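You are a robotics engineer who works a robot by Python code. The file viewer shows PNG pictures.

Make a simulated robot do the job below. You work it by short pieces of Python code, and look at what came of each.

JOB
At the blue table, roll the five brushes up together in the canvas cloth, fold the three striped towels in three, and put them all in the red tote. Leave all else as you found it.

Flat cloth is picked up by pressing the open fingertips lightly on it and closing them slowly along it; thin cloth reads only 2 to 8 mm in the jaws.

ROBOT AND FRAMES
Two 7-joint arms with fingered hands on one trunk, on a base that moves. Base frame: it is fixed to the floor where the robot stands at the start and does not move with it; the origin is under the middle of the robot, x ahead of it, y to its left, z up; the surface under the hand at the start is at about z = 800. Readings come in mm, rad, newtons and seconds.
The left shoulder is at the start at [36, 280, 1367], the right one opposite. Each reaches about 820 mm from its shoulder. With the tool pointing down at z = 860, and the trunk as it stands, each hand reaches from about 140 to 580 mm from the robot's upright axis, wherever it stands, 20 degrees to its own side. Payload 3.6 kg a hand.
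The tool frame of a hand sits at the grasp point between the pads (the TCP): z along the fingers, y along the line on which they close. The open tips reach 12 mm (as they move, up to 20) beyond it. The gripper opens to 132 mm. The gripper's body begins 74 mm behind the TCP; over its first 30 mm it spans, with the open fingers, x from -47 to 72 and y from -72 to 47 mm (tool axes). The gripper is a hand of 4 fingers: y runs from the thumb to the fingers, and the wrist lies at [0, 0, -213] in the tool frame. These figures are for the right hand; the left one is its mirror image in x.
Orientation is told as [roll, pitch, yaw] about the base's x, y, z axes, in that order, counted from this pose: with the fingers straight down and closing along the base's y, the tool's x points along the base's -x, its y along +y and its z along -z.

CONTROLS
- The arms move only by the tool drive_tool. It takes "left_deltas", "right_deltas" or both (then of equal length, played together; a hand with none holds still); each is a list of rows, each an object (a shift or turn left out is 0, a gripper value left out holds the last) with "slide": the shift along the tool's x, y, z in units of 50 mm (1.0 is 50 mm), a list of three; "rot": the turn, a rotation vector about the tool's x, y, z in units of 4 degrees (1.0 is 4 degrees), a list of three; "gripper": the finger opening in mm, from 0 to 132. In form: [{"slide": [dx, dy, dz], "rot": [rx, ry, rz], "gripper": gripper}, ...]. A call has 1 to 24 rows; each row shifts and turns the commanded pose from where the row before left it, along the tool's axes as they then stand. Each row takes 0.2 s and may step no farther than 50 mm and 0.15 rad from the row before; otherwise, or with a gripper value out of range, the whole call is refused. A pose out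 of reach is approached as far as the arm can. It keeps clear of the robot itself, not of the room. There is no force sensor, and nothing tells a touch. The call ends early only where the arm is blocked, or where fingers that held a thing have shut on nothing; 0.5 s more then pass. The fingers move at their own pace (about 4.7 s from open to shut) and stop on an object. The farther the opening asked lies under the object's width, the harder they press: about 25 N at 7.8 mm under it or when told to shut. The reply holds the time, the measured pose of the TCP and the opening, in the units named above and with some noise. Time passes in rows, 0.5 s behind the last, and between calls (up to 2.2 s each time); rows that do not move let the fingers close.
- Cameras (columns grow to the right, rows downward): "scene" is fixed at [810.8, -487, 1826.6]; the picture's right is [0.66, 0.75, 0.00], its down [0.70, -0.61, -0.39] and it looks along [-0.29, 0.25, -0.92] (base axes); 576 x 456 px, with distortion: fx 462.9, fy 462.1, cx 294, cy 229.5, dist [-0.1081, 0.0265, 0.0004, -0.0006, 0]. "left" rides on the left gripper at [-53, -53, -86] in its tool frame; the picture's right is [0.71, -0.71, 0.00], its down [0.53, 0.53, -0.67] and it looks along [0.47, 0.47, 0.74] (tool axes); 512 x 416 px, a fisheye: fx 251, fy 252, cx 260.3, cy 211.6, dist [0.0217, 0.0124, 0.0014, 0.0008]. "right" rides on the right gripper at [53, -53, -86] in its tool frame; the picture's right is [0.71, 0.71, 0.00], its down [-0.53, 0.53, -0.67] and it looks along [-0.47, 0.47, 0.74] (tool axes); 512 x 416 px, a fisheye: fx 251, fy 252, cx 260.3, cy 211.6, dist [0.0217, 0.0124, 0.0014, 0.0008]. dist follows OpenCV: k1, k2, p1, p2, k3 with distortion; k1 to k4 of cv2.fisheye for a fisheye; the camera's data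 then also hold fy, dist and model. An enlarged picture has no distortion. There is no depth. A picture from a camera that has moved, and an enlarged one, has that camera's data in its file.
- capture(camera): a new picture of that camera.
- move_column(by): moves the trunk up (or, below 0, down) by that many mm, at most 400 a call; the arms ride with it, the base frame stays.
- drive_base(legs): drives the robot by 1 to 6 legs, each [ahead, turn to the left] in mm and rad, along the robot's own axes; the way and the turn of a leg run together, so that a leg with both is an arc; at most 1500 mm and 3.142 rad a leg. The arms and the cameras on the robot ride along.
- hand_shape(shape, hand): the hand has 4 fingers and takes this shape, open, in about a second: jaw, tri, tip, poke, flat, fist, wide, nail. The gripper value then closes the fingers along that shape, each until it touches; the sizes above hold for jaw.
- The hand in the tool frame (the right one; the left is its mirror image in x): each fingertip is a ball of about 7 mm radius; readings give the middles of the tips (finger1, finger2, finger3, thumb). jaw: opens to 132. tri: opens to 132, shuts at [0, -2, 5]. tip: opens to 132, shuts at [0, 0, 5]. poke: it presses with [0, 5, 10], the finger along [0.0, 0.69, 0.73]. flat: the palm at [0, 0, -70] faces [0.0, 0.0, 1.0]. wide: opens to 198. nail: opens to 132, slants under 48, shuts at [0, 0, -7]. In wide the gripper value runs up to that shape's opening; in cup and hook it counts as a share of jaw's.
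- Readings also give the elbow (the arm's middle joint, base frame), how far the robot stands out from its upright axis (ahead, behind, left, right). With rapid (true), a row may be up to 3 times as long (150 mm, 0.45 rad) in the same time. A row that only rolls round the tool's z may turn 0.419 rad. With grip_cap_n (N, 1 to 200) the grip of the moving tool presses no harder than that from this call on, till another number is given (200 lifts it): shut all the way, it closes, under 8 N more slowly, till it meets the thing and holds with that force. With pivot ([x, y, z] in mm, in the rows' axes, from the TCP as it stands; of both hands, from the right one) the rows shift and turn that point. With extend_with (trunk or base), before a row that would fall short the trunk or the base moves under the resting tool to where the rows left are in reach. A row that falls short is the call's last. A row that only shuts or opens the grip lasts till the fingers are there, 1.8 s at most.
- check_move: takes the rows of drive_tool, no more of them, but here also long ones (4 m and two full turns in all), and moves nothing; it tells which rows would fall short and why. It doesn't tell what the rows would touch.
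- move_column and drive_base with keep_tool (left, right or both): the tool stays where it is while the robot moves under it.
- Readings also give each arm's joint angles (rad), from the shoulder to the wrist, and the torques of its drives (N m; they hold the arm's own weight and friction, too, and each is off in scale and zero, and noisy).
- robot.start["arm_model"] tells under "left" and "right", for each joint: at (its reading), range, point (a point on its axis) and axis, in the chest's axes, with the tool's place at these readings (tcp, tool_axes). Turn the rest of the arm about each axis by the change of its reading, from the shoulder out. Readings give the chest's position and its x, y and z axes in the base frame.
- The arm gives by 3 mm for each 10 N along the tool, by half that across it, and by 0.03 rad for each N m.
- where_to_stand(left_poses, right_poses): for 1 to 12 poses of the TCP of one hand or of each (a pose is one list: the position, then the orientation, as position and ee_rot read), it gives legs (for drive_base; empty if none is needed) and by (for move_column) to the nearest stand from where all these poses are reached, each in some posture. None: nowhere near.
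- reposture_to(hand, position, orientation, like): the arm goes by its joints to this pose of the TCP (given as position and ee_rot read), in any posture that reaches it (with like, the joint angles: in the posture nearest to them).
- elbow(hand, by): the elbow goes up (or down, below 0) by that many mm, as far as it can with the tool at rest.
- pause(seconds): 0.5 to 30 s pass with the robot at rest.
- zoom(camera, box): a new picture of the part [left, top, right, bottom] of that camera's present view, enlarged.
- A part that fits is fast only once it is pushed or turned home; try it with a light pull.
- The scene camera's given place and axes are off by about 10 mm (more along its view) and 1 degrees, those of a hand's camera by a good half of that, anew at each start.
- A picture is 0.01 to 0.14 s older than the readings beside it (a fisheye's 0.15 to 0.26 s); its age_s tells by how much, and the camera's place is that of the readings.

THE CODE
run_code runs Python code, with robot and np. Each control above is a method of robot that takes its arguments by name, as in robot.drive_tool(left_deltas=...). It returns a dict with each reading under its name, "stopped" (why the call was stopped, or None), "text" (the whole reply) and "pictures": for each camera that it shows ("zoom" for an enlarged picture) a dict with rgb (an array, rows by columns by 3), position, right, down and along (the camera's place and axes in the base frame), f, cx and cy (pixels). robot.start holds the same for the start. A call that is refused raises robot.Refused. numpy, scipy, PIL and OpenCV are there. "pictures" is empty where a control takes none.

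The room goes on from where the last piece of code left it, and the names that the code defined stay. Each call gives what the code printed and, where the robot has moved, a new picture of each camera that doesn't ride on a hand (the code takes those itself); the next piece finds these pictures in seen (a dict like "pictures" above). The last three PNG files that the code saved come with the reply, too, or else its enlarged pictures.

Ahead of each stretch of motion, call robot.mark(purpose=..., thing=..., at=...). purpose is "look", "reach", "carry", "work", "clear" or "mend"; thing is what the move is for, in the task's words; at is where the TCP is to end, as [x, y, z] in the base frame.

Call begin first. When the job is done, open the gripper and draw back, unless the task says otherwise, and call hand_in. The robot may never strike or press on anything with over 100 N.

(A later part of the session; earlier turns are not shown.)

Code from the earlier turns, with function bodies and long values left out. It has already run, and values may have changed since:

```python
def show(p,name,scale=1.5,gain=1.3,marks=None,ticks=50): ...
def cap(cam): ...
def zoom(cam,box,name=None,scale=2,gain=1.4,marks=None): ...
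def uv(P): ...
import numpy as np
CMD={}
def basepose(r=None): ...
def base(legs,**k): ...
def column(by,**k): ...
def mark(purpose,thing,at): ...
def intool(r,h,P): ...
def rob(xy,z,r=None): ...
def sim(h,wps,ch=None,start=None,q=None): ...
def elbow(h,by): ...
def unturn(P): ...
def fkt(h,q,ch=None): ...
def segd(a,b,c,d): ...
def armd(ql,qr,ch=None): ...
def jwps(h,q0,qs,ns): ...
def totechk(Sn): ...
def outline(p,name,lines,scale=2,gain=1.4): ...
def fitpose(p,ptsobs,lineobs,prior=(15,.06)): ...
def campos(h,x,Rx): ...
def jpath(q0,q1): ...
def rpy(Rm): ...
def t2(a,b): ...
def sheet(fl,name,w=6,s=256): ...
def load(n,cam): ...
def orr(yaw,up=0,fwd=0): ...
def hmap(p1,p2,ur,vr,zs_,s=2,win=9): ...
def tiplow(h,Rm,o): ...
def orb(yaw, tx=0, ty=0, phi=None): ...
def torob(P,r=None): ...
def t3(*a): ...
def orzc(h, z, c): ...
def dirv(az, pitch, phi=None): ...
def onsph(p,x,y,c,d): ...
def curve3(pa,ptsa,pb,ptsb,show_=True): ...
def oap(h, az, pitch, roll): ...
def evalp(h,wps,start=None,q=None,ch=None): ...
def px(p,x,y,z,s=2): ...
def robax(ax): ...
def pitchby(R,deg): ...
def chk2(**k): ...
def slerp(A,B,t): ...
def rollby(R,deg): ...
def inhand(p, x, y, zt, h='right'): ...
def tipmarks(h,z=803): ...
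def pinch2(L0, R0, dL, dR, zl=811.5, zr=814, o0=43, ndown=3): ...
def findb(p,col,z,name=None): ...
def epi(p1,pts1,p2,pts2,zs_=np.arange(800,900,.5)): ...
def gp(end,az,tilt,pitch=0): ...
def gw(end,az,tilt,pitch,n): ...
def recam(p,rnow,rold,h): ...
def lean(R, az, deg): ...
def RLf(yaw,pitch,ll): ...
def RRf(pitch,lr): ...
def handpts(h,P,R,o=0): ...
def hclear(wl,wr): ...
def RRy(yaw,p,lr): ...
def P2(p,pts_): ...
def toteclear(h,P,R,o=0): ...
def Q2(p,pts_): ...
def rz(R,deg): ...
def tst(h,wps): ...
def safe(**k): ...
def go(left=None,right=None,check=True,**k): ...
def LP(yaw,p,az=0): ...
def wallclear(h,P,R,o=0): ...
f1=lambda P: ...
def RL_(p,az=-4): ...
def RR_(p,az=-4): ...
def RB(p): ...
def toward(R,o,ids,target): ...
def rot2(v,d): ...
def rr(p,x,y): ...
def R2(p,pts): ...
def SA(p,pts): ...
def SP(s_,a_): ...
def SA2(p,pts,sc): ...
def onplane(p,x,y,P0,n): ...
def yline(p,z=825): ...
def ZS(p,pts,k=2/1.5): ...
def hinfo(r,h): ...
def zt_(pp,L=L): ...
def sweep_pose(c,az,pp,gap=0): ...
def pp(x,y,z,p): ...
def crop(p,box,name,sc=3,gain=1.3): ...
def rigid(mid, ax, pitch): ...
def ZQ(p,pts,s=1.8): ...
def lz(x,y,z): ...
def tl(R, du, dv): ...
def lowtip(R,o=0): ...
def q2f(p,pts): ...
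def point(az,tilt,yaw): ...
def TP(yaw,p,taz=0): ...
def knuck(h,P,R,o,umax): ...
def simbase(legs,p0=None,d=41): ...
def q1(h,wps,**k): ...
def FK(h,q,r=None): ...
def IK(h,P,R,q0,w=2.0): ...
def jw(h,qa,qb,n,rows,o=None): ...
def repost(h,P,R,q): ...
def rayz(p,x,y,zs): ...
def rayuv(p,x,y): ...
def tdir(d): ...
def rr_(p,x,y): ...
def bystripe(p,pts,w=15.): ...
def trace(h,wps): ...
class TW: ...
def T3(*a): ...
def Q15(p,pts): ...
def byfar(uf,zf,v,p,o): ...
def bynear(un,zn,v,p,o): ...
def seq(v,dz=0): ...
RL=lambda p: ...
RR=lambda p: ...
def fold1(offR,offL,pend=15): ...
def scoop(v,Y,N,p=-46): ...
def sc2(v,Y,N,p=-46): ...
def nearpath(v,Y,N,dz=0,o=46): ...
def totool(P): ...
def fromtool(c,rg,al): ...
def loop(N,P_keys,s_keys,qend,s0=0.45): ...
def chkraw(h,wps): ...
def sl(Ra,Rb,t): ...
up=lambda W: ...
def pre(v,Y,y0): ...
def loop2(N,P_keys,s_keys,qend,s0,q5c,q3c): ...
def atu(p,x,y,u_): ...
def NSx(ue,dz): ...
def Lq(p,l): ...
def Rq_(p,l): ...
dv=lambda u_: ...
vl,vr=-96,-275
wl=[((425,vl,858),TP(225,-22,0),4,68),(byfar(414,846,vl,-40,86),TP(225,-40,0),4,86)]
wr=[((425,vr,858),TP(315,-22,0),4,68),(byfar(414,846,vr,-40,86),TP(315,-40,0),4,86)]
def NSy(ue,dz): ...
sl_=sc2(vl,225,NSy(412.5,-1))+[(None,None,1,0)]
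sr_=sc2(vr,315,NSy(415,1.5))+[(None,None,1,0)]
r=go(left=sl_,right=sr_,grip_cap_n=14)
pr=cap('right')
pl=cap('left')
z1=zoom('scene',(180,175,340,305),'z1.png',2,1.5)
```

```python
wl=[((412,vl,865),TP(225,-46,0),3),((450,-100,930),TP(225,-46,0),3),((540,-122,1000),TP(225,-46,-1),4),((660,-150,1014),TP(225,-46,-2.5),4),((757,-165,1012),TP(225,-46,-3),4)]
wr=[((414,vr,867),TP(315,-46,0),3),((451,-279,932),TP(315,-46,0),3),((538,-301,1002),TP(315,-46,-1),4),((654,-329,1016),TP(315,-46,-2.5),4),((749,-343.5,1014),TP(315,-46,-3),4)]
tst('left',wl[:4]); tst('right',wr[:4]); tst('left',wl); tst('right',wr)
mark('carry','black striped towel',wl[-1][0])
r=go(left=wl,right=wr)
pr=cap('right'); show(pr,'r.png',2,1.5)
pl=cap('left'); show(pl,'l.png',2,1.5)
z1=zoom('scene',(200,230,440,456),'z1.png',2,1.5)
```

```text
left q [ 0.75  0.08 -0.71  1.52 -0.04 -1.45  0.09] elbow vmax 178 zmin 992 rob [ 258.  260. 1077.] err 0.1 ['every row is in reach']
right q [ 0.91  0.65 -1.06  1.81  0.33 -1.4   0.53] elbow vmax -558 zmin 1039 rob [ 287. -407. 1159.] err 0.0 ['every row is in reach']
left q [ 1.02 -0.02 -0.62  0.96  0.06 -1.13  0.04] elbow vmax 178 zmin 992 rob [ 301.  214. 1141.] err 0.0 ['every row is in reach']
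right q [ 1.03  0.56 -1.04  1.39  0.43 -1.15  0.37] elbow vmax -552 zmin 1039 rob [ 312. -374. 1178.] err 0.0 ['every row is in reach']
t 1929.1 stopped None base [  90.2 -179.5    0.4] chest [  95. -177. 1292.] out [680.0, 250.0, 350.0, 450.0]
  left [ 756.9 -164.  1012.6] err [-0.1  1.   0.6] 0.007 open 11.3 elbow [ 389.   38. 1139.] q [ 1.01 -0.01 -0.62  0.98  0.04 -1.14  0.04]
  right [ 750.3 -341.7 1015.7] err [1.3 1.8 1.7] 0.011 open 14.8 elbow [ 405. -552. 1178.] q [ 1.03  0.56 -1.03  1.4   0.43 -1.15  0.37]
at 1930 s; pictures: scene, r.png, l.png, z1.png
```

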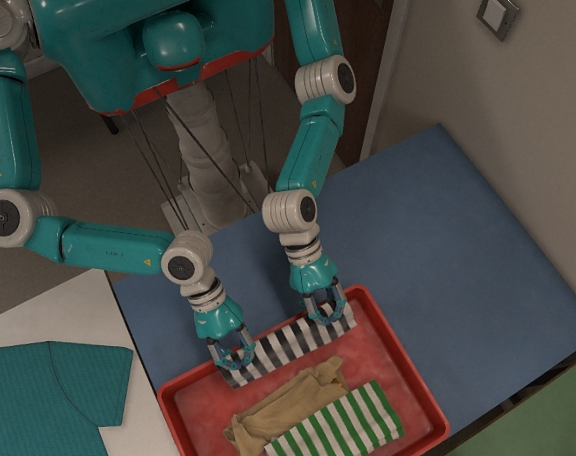

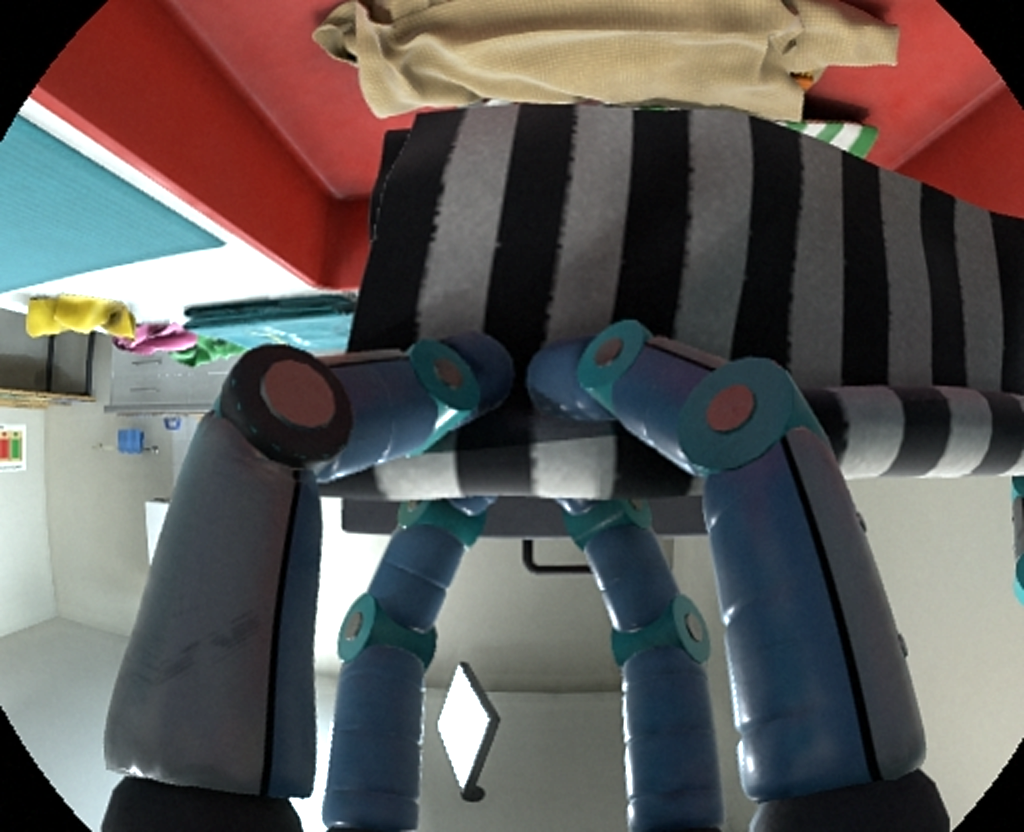

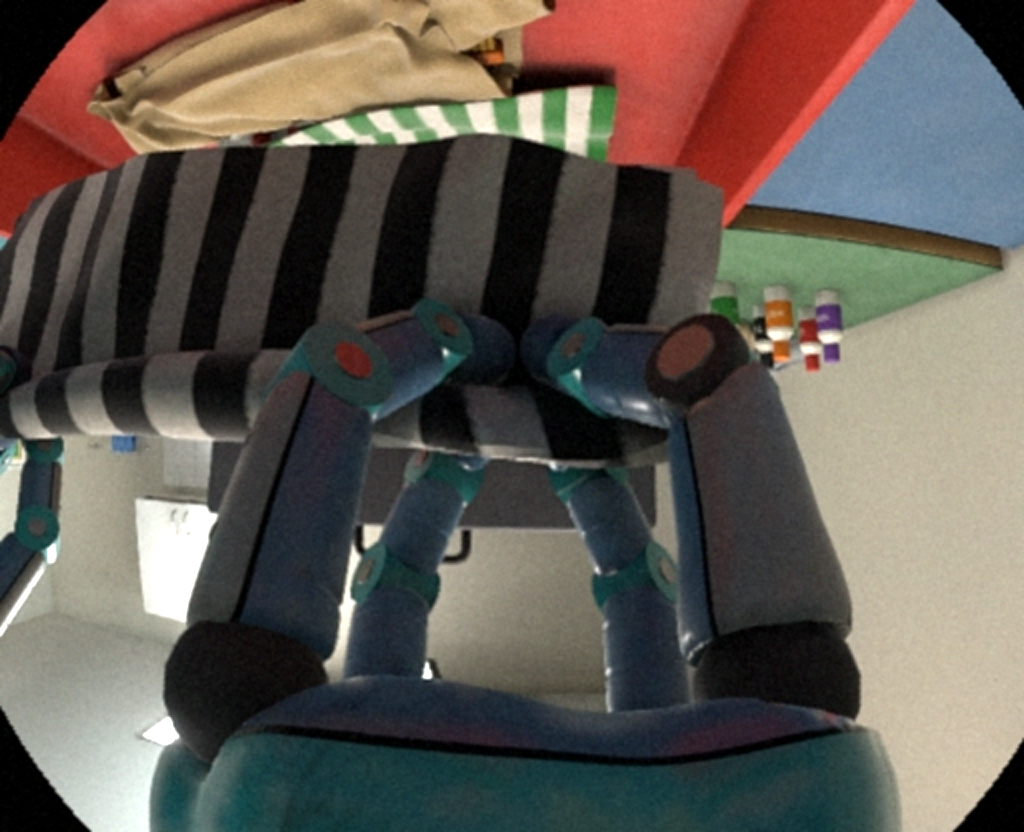

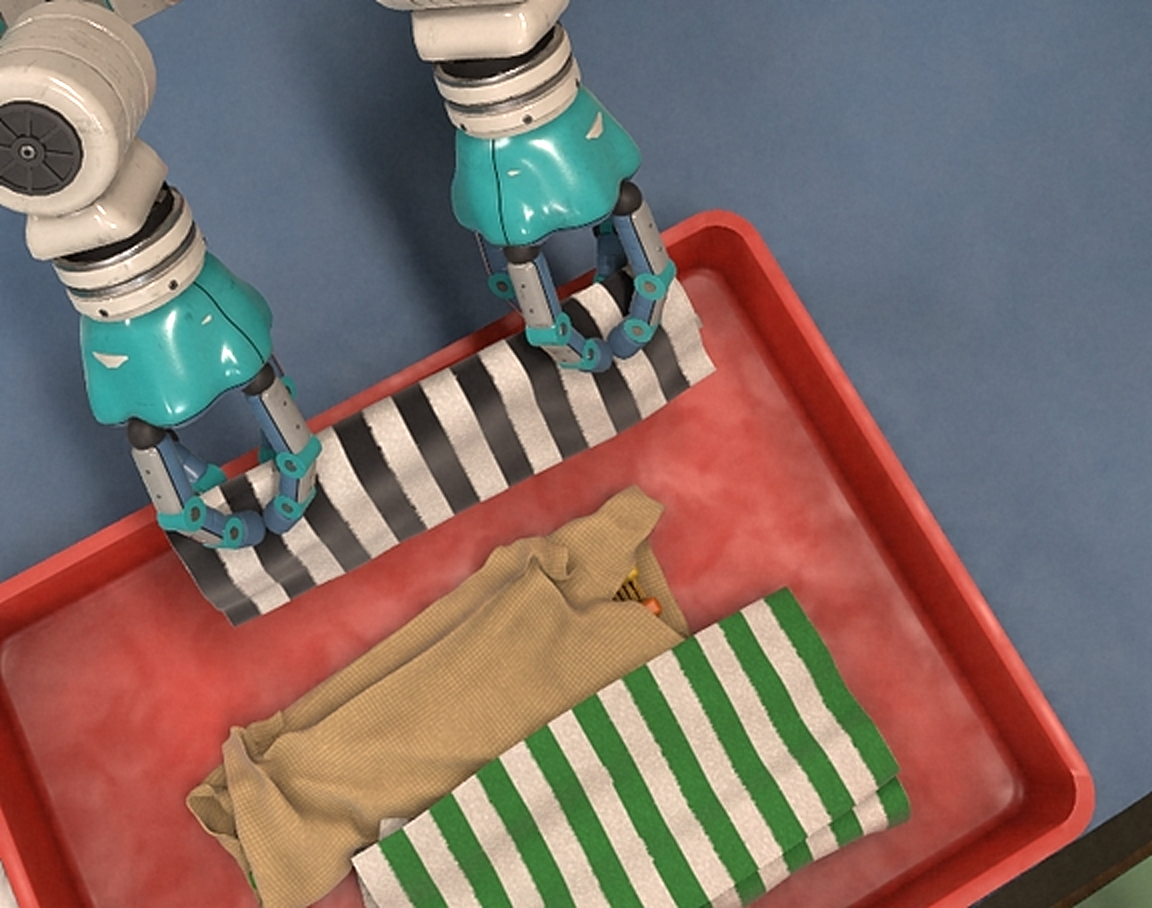

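```python
print('R bottom layer',[atu(pr,600,105,u_) for u_ in (745,755,765,775)])
print('L bottom layer',[atu(pl,560,153,u_) for u_ in (755,765,775,785)])
for xy in ((232,625),(715,370),(480,500)):
    o_,d_=rr_(z1,*xy); print(xy,[np.round(o_+d_*(z-o_[2])/d_[2]).tolist() for z in (950,930)])
P=t3((z1,232,625),(pr,385,131))
print('green',Q2(z1,[(355,858,835),(787,586,830),(897,773,825),(908,815,815),(575,710,835)]))
mark('carry','black striped towel',(995,-163,1012))
r=base([[238,0]])
HD=float(basepose()[2]); print(HD,uv(CMD['left'][0]),uv(CMD['right'][0]))
pr=cap('right'); show(pr,'r.png',2,1.5)
pl=cap('left'); show(pl,'l.png',2,1.5)
z1=zoom('scene',(220,270,460,456),'z1.png',2,1.5)
```

```text
R bottom layer [[745.0, -325.8, 949.3], [755.0, -324.4, 941.7], [765.0, -322.9, 934.1], [775.0, -321.4, 926.5]]
L bottom layer [[755.0, -152.7, 955.3], [765.0, -152.4, 949.0], [775.0, -152.1, 942.7], [785.0, -151.8, 936.3]]
(232, 625) [[783.0, -378.0, 950.0], [781.0, -379.0, 930.0]]
(715, 370) [[791.0, -115.0, 950.0], [789.0, -111.0, 930.0]]
(480, 500) [[789.0, -248.0, 950.0], [787.0, -246.0, 930.0]]
uv [ 780. -381.  929.] rob [ 688. -206.  929.] [2.0, 2.0]
green [(900, -381), (895, -117), (1001, -116), (1021, -121), (894, -249)]
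t 1931.8 stopped None base [ 332.9 -172.2    0.4] chest [ 338. -175. 1292.] out [680.0, 250.0, 350.0, 450.0]
  left [1000.  -162.7 1011.4] err [0. 0. 0.] 0.000 open 11.3 elbow [ 629.   39. 1139.] q [ 1.01 -0.01 -0.62  0.97  0.04 -1.14  0.04]
  right [ 992.7 -340.8 1014.1] err [0. 0. 0.] 0.000 open 14.8 elbow [ 645. -551. 1178.] q [ 1.02  0.56 -1.03  1.4   0.43 -1.15  0.37]
0.425182081765795 [ 999.957 -162.669 1011.4  ] [ 992.735 -340.774 1014.1  ]
at 1933 s; pictures: scene, r.png, l.png, z1.png
```

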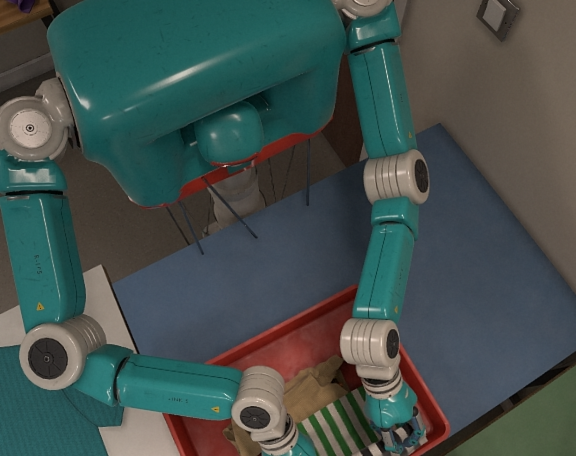

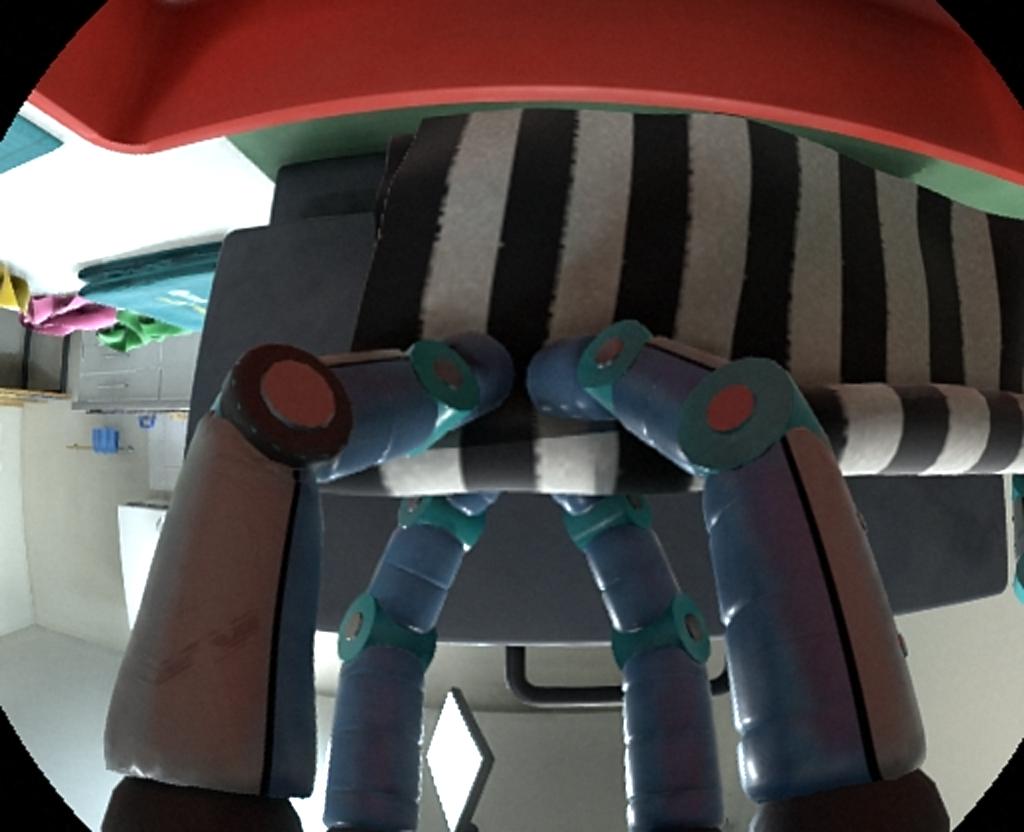

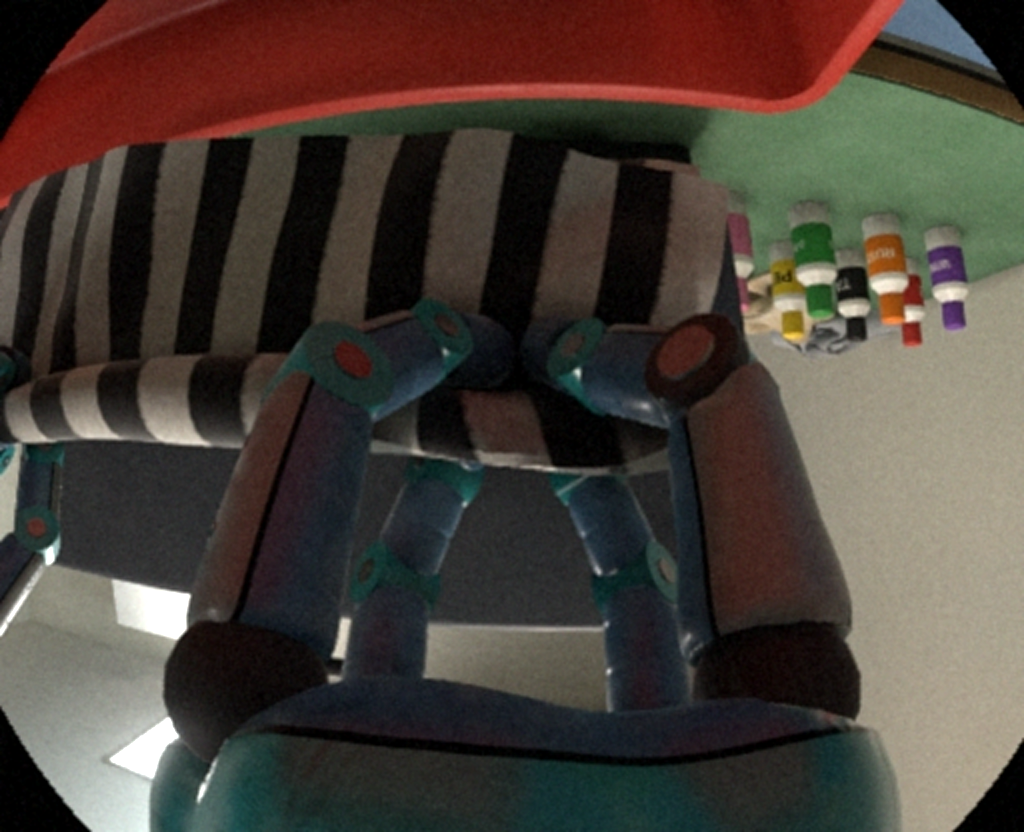

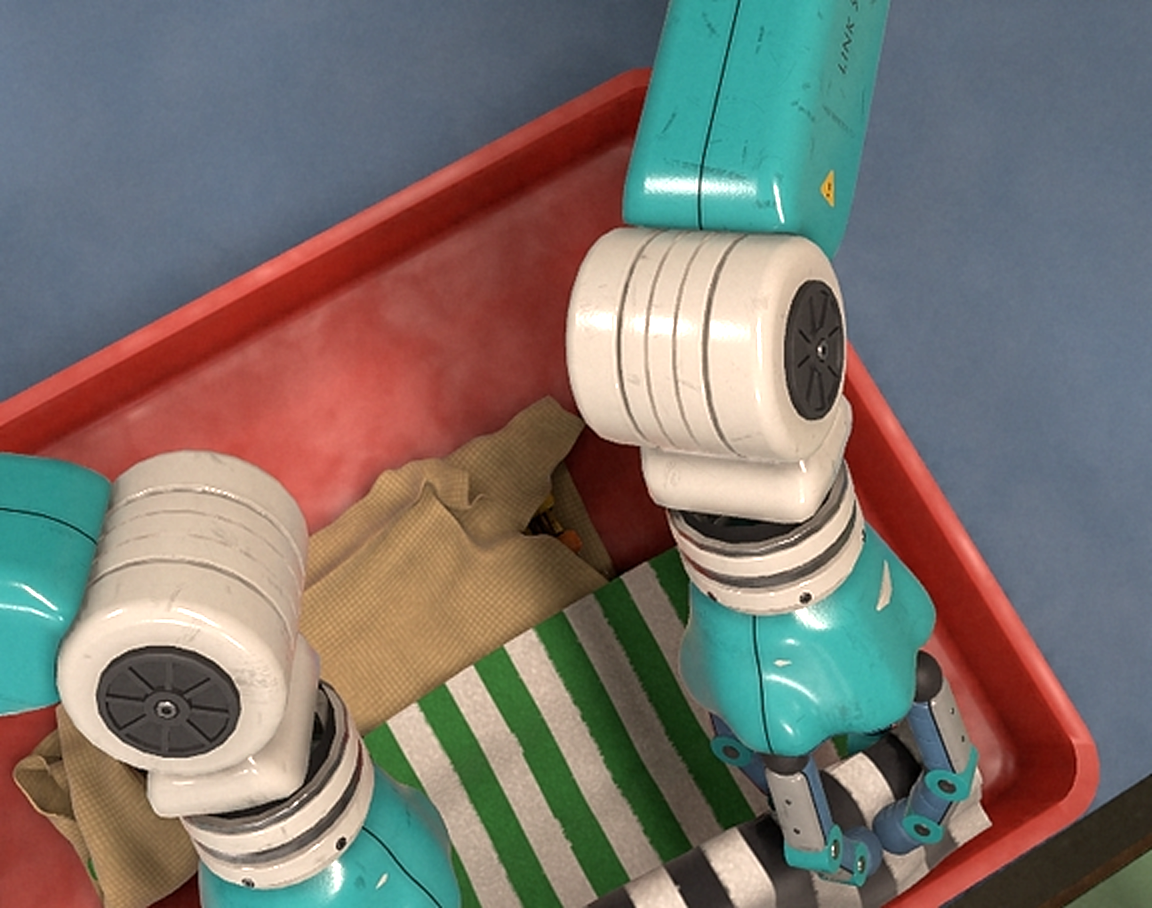

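```python
lay=[(996,965,-50,-2,3),(990,922,-52,-1,3),(966,902,-47,-1,3),(945,880,-41,-1,3),(932,860,-34,-1,3)]
wl=[((u_,-163,z_),TP(225,p,a),n) for u_,z_,p,a,n in lay]; wr=[((u_-2+a*2,-341,z_+2.5),TP(315,p,a),n) for u_,z_,p,a,n in lay]
trace('left',wl); tst('left',wl); tst('right',wr)
for w in wl[-3:]:
    hp,hr=handpts('left',w[0],w[1],6); t_=np.array([uv(p_) for p_ in hp]); i=np.argsort(t_[:,2]-hr)[:5]
    print(w[0],[(round(t_[k,0]),round(t_[k,2]-hr[k])) for k in i],toteclear('left',w[0],w[1],6))
print([toteclear('left',w[0],w[1],6) for w in wl],[toteclear('right',w[0],w[1],6) for w in wr])
```

```text
left (996, -163, 965) q [ 0.94 -0.04 -0.68  0.89 -0.09 -0.99  0.16] elb [ 617.   35. 1120.]
left (990, -163, 922) q [ 0.91 -0.08 -0.72  0.76 -0.21 -0.87  0.29] elb [ 606.   24. 1110.]
left (966, -163, 902) q [ 0.85 -0.08 -0.72  0.83 -0.15 -0.94  0.23] elb [ 598.   30. 1098.]
left (945, -163, 880) q [ 0.83 -0.09 -0.7   0.84 -0.07 -1.    0.17] elb [ 593.   29. 1093.]
left (932, -163, 860) q [ 0.86 -0.11 -0.67  0.75  0.03 -1.02  0.1 ] elb [ 596.   20. 1100.]
vmax 38 err 0.0
left q [ 0.86 -0.11 -0.67  0.75  0.03 -1.02  0.1 ] elbow vmax 38 zmin 1093 rob [ 264.  190. 1100.] err 0.0 ['every row is in reach']
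right q [ 0.86  0.48 -1.13  1.25  0.46 -1.02  0.35] elbow vmax -539 zmin 1121 rob [ 282. -370. 1122.] err 0.0 ['every row is in reach']
(966, -163, 902) [(943, 881), (943, 881), (852, 882), (918, 883), (919, 883)] 57
(945, -163, 880) [(921, 862), (922, 862), (943, 864), (943, 864), (896, 866)] 57
(932, -163, 860) [(929, 844), (929, 844), (908, 844), (907, 844), (941, 852)] 57
[75, 50, 57, 57, 57] [80, 55, 69, 84, 79]
at 1933 s; pictures: scene
```

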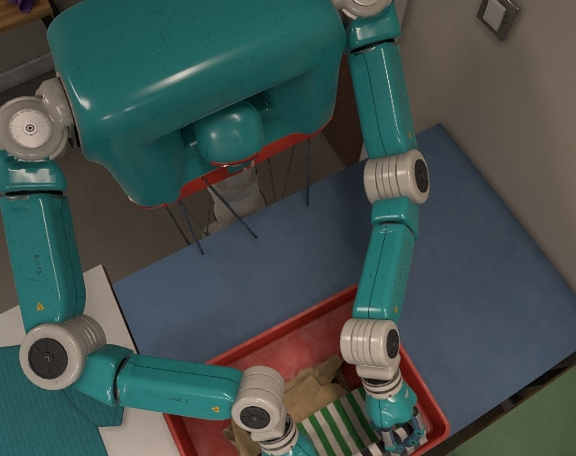

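```python
mark('carry','black striped towel',wl[-1][0])
r=go(left=wl[:4],right=wr[:4])
pr=cap('right'); show(pr,'r.png',2,1.8)
pl=cap('left'); show(pl,'l.png',2,1.8)
z1=zoom('scene',(240,300,450,456),'z1.png',2,1.5)
```

```text
t 1936.1 stopped None base [ 332.9 -172.2    0.4] chest [ 336. -176. 1292.] out [630.0, 250.0, 350.0, 450.0]
  left [ 943.2 -163.5  880.5] err [-1.8 -0.5  0.5] 0.005 open 11.3 elbow [ 590.   29. 1091.] q [ 0.82 -0.09 -0.7   0.86 -0.08 -1.01  0.16]
  right [ 939.9 -341.2  883. ] err [-1.1 -0.2  0.5] 0.002 open 14.8 elbow [ 613. -547. 1122.] q [ 0.85  0.5  -1.13  1.32  0.32 -1.01  0.44]
at 1936 s; pictures: scene, r.png, l.png, z1.png
```

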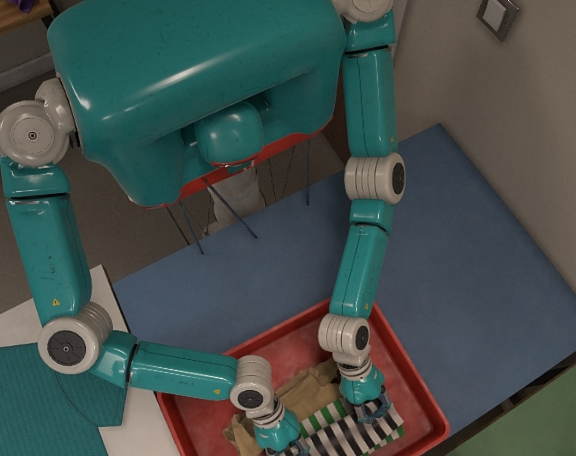

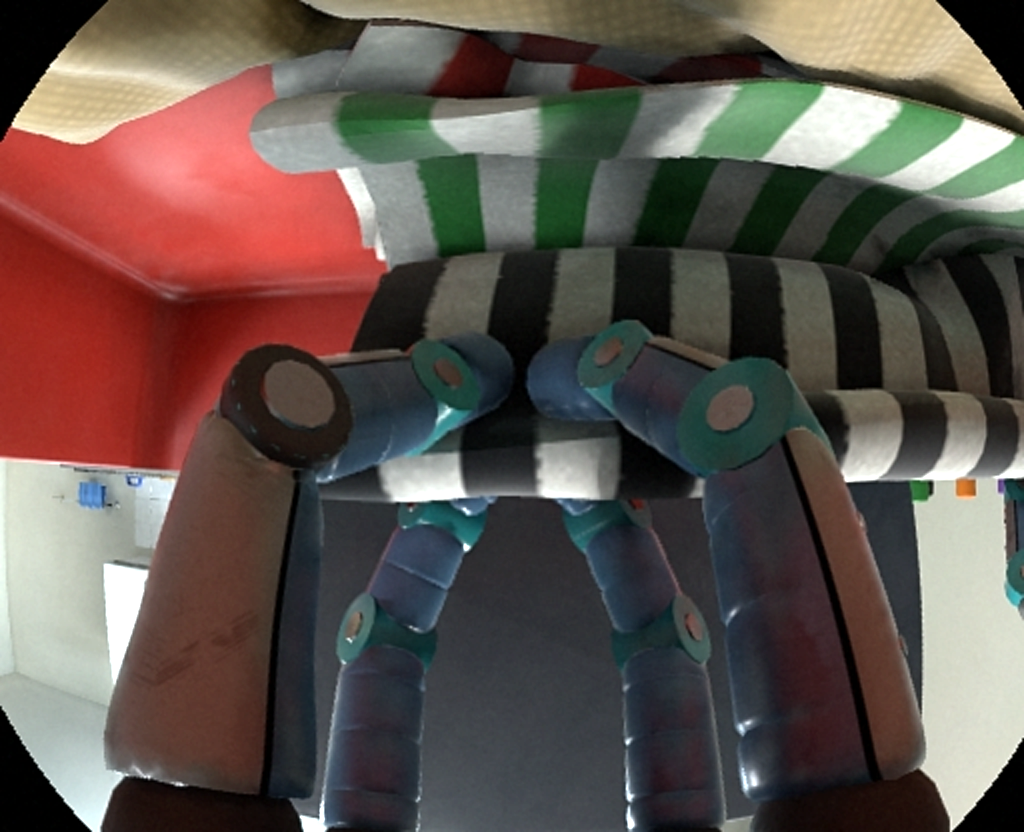

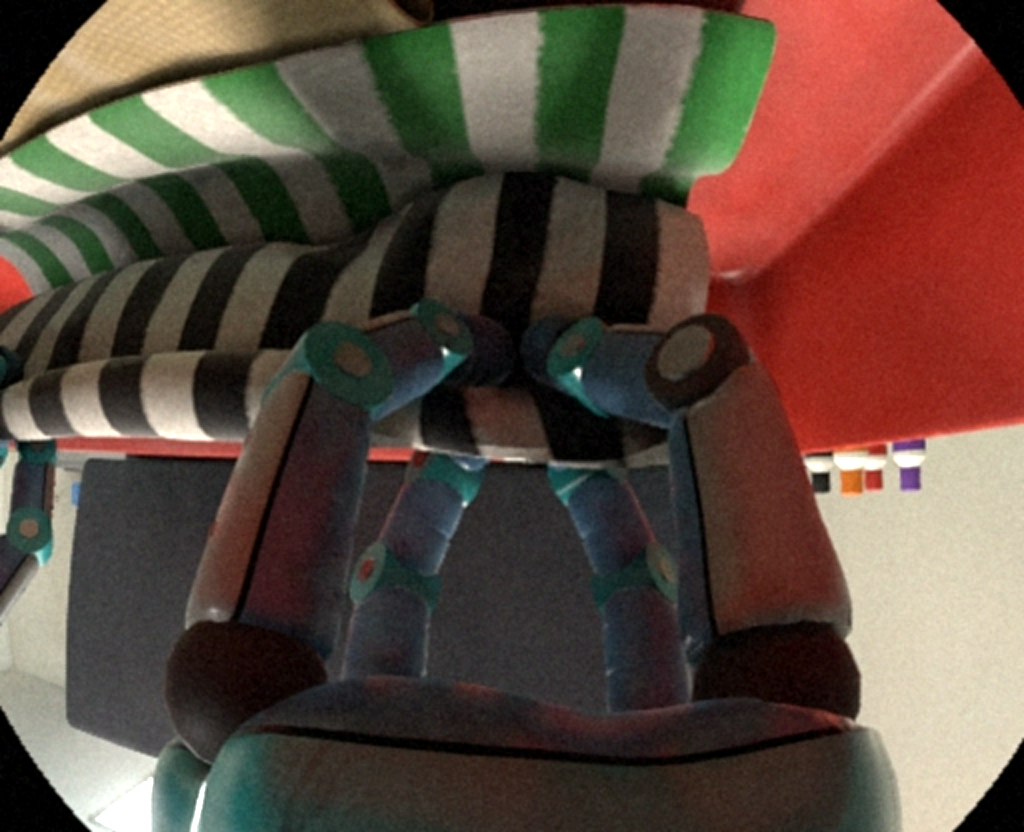

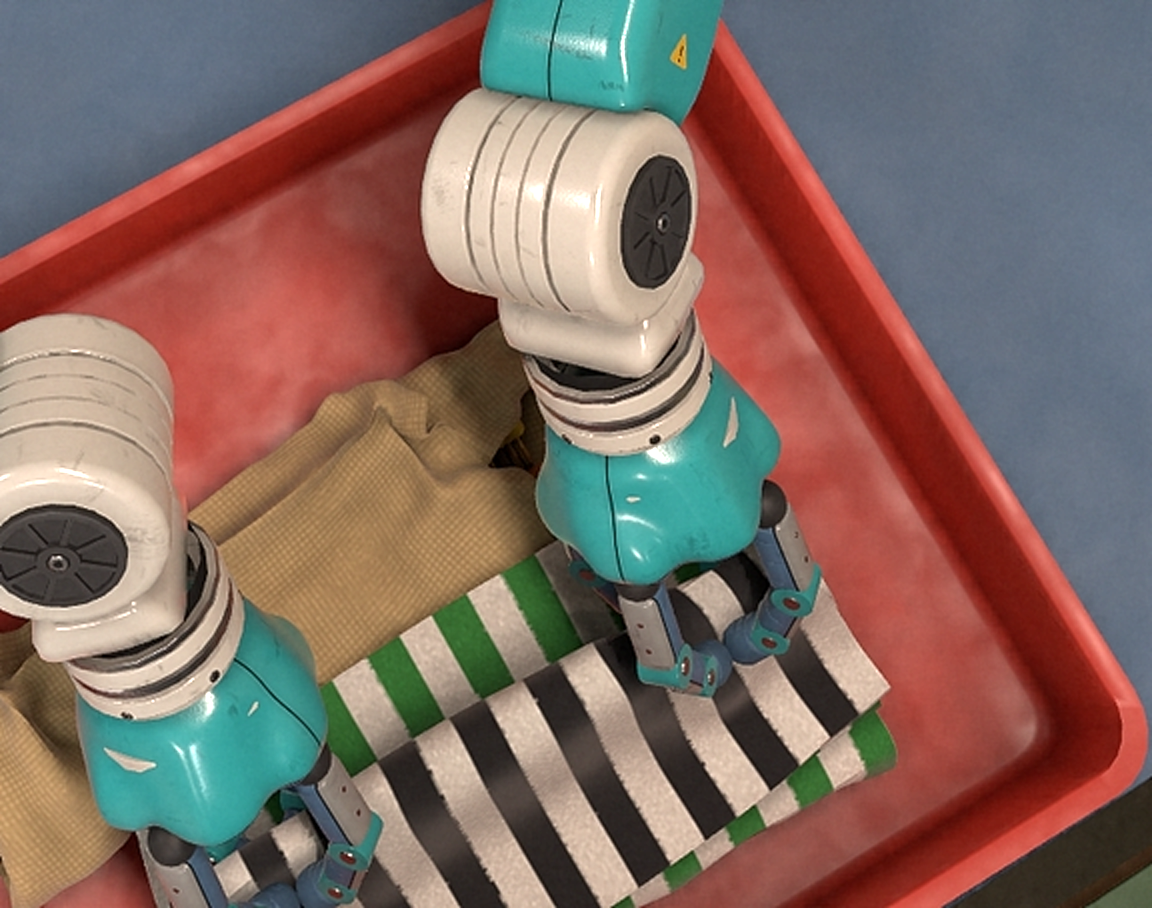

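```python
z3=zoom('left',(150,50,380,190),'z3.png',2,2.2)
z2=zoom('right',(300,80,500,210),'z2.png',2,2.2)
print([atu(pl,520,172,u_) for u_ in (930,945,960,975)])
print([atu(pl,250,243,u_) for u_ in (945,960,975,990)])
print([atu(pr,620,247,u_) for u_ in (945,960,975,990)])
```

```text
[[930.0, -161.5, 833.6], [945.0, -161.9, 823.0], [960.0, -162.2, 812.4], [975.0, -162.6, 801.7]]
[[945.0, -234.0, 838.1], [960.0, -244.4, 829.6], [975.0, -254.7, 821.0], [990.0, -265.1, 812.5]]
[[945.0, -320.3, 843.4], [960.0, -317.1, 835.8], [975.0, -314.0, 828.2], [990.0, -310.8, 820.6]]
at 1936 s; pictures: z3.png, z2.png
```

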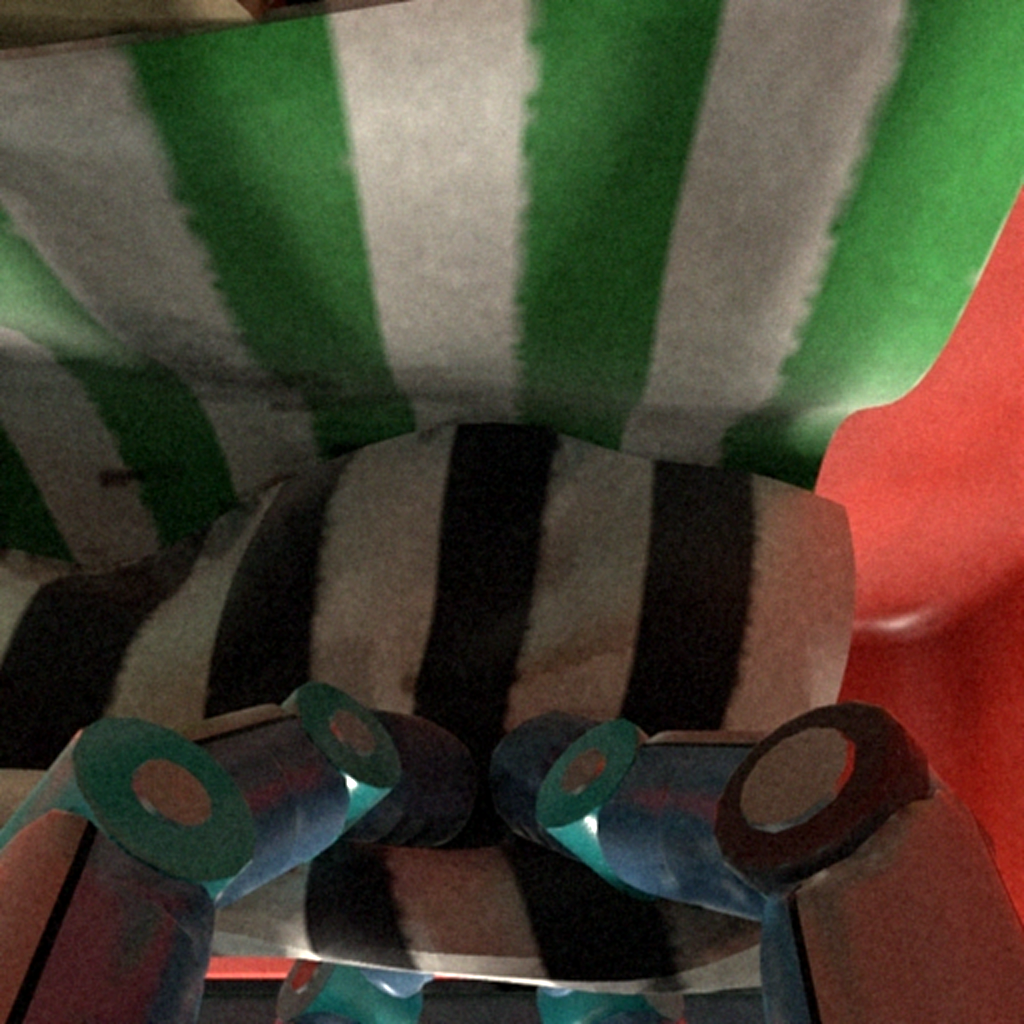

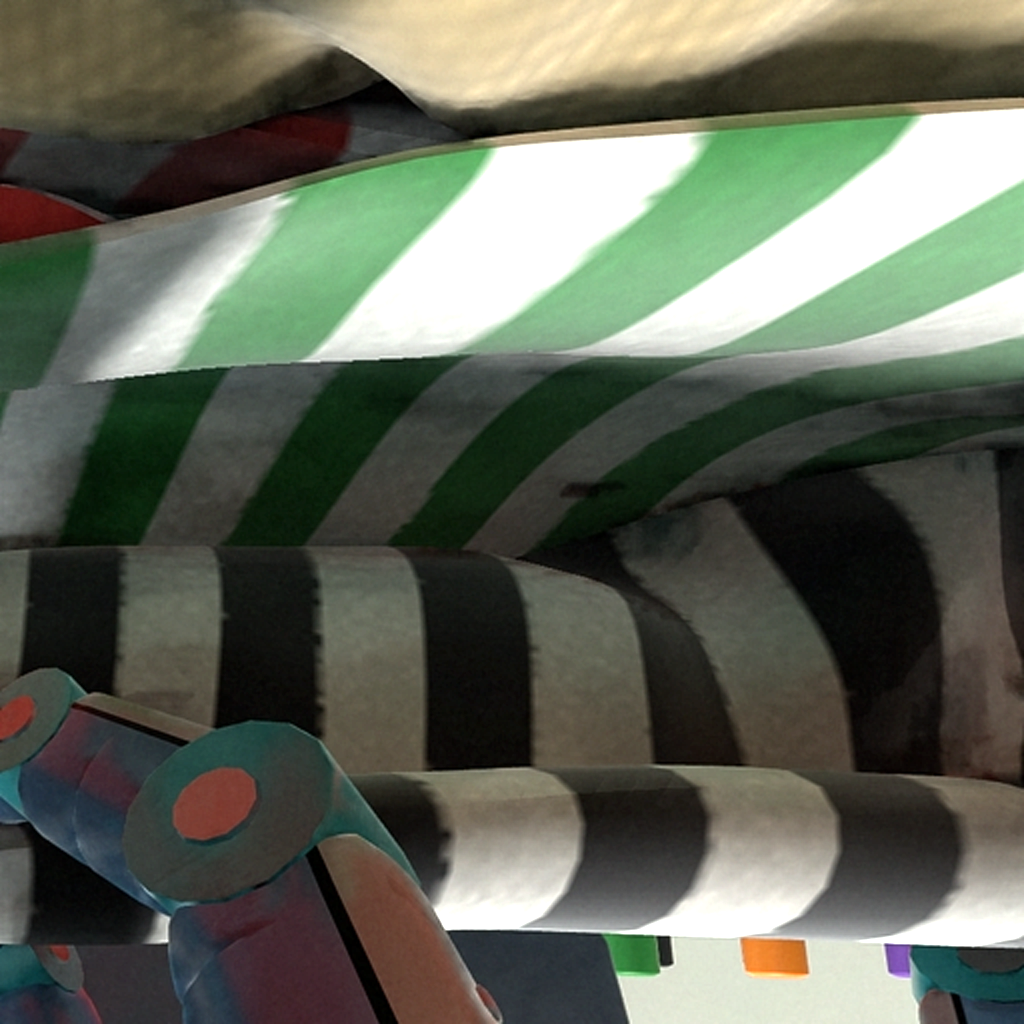

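```python
up_=[(962,910,-46,3),(985,942,-48,3),(996,958,-48,2)]
wl=[((u_,-163,z_),TP(225,p,-1),n) for u_,z_,p,n in up_]; wr=[((u_-5,-341,z_+4),TP(315,p,-1),n) for u_,z_,p,n in up_]
mark('mend','black striped towel',(996,-163,880))
r=go(left=wl,right=wr)
r=column(-76)
pr=cap('right'); show(pr,'r.png',2,1.8)
pl=cap('left'); show(pl,'l.png',2,1.8)
z1=zoom('scene',(240,300,450,456),'z1.png',2,1.5)
```

```text
t 1938.3 stopped None base [ 332.9 -172.2    0.4] chest [ 336. -176. 1292.] out [680.0, 250.0, 350.0, 450.0]
  left [ 994.  -163.2  959. ] err [-2.  -0.2  1. ] 0.005 open 11.3 elbow [ 615.   29. 1122.] q [ 0.95 -0.06 -0.64  0.86 -0.08 -1.    0.14]
  right [ 989.7 -341.1  962.8] err [-1.3 -0.1  0.8] 0.004 open 14.8 elbow [ 633. -546. 1152.] q [ 0.95  0.52 -1.07  1.32  0.32 -1.02  0.4 ]
t 1939.9 stopped None base [ 332.9 -172.2    0.4] chest [ 338. -176. 1217.] out [680.0, 250.0, 360.0, 430.0]
  left [ 994.2 -163.1  883.1] err [0. 0. 0.] 0.000 open 11.3 elbow [ 605.   15. 1036.] q [ 0.91 -0.13 -0.47  0.86 -0.21 -1.    0.04]
  right [ 989.6 -340.8  888.2] err [0. 0. 0.] 0.000 open 14.8 elbow [ 606. -522. 1025.] q [ 0.78  0.38 -0.72  1.32  0.15 -1.09  0.12]
at 1940 s; pictures: scene, r.png, l.png, z1.png
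```

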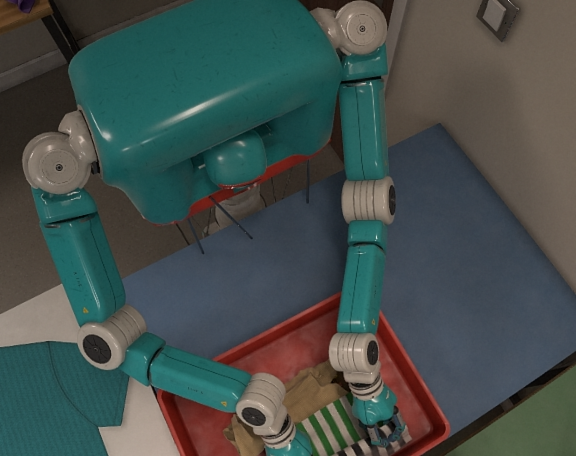

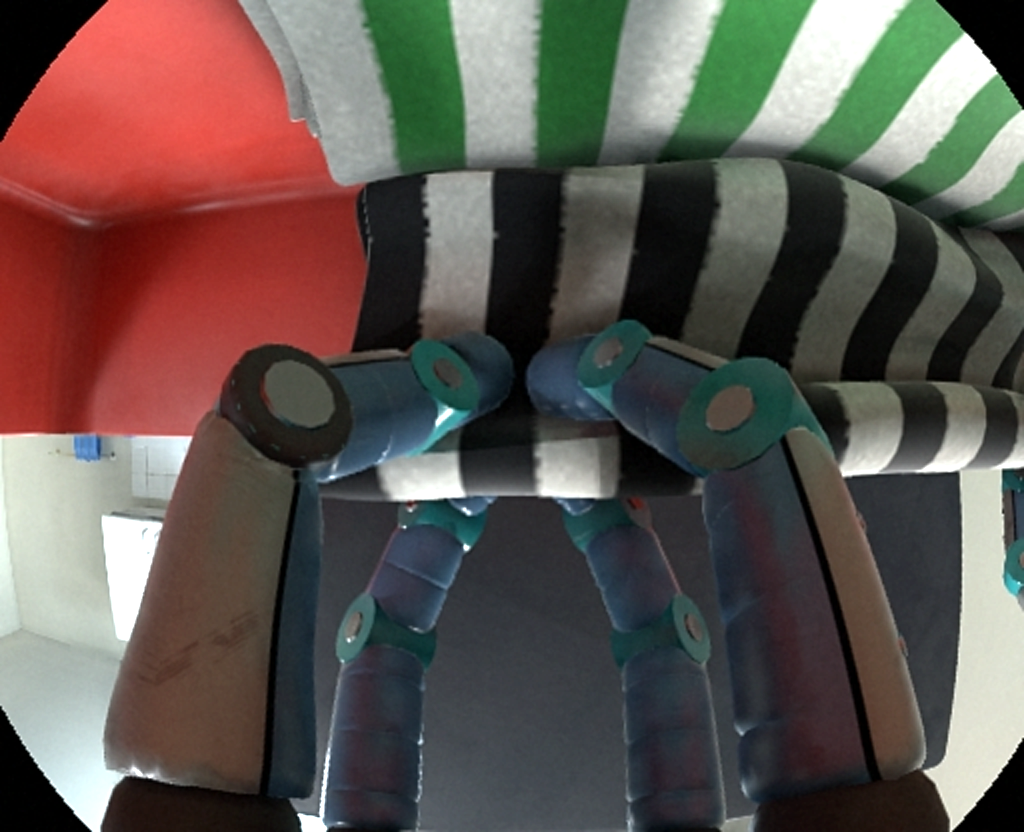

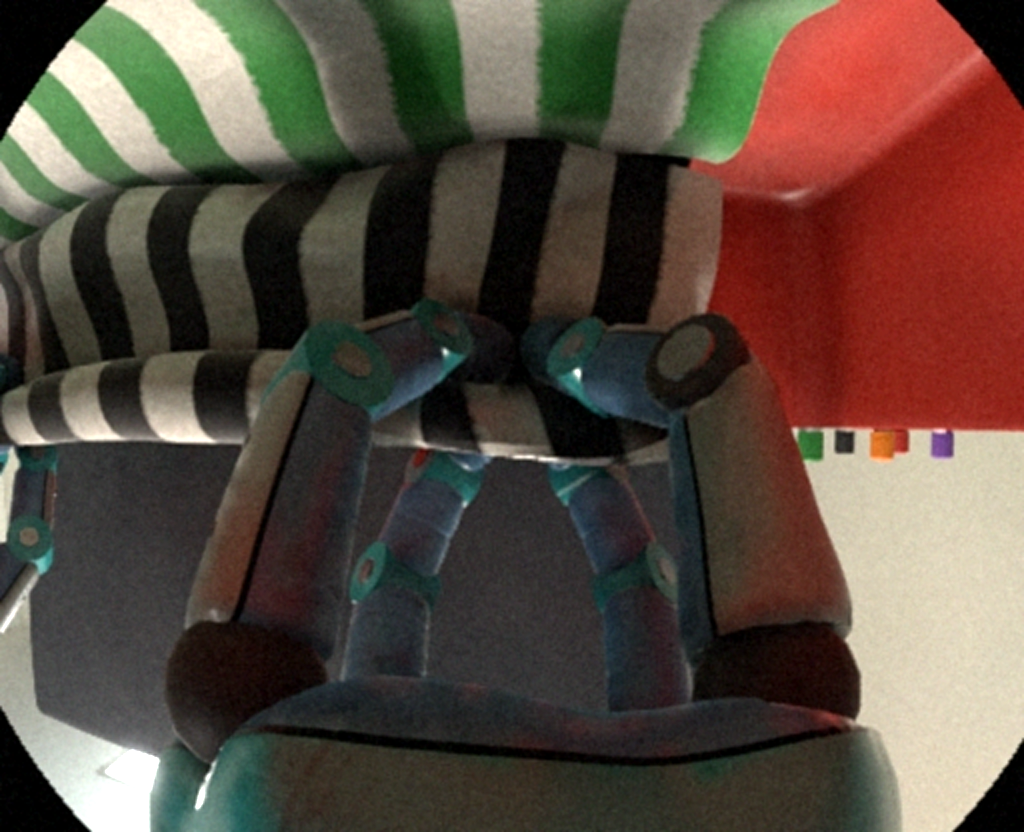

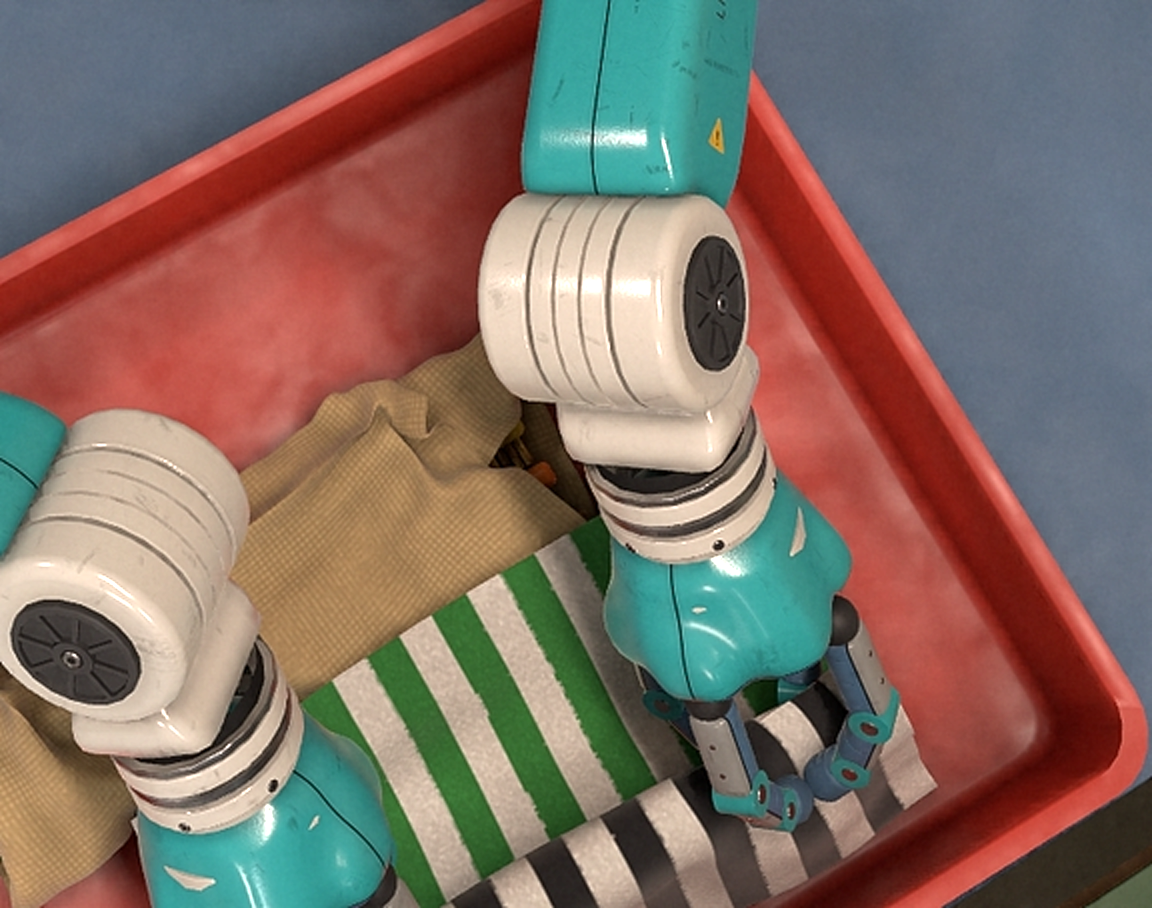

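```python
dn=[(982,872,-45,2),(958,864,-39,3),(935,859,-34,3)]
wl=[((u_,-163,z_),TP(225,p,-1),n) for u_,z_,p,n in dn]; wr=[((u_-4,-341,z_+4),TP(315,p,-1),n) for u_,z_,p,n in dn]
mark('carry','black striped towel',wl[-1][0])
r=go(left=wl,right=wr)
pr=cap('right'); show(pr,'r.png',2,1.8)
pl=cap('left'); show(pl,'l.png',2,1.8)
z1=zoom('scene',(240,300,450,456),'z1.png',2,1.5)
```

```text
t 1941.9 stopped None base [ 332.9 -172.2    0.4] chest [ 338. -176. 1217.] out [620.0, 250.0, 360.0, 430.0]
  left [ 935.4 -163.4  858.9] err [ 0.4 -0.4 -0.1] 0.003 open 11.3 elbow [ 588.   17. 1017.] q [ 0.82 -0.15 -0.44  1.02 -0.09 -1.27 -0.08]
  right [ 931.4 -340.8  862. ] err [ 0.4  0.2 -1. ] 0.003 open 14.6 elbow [ 596. -532. 1017.] q [ 0.74  0.4  -0.7   1.44  0.33 -1.31  0.06]
at 1942 s; pictures: scene, r.png, l.png, z1.png
```

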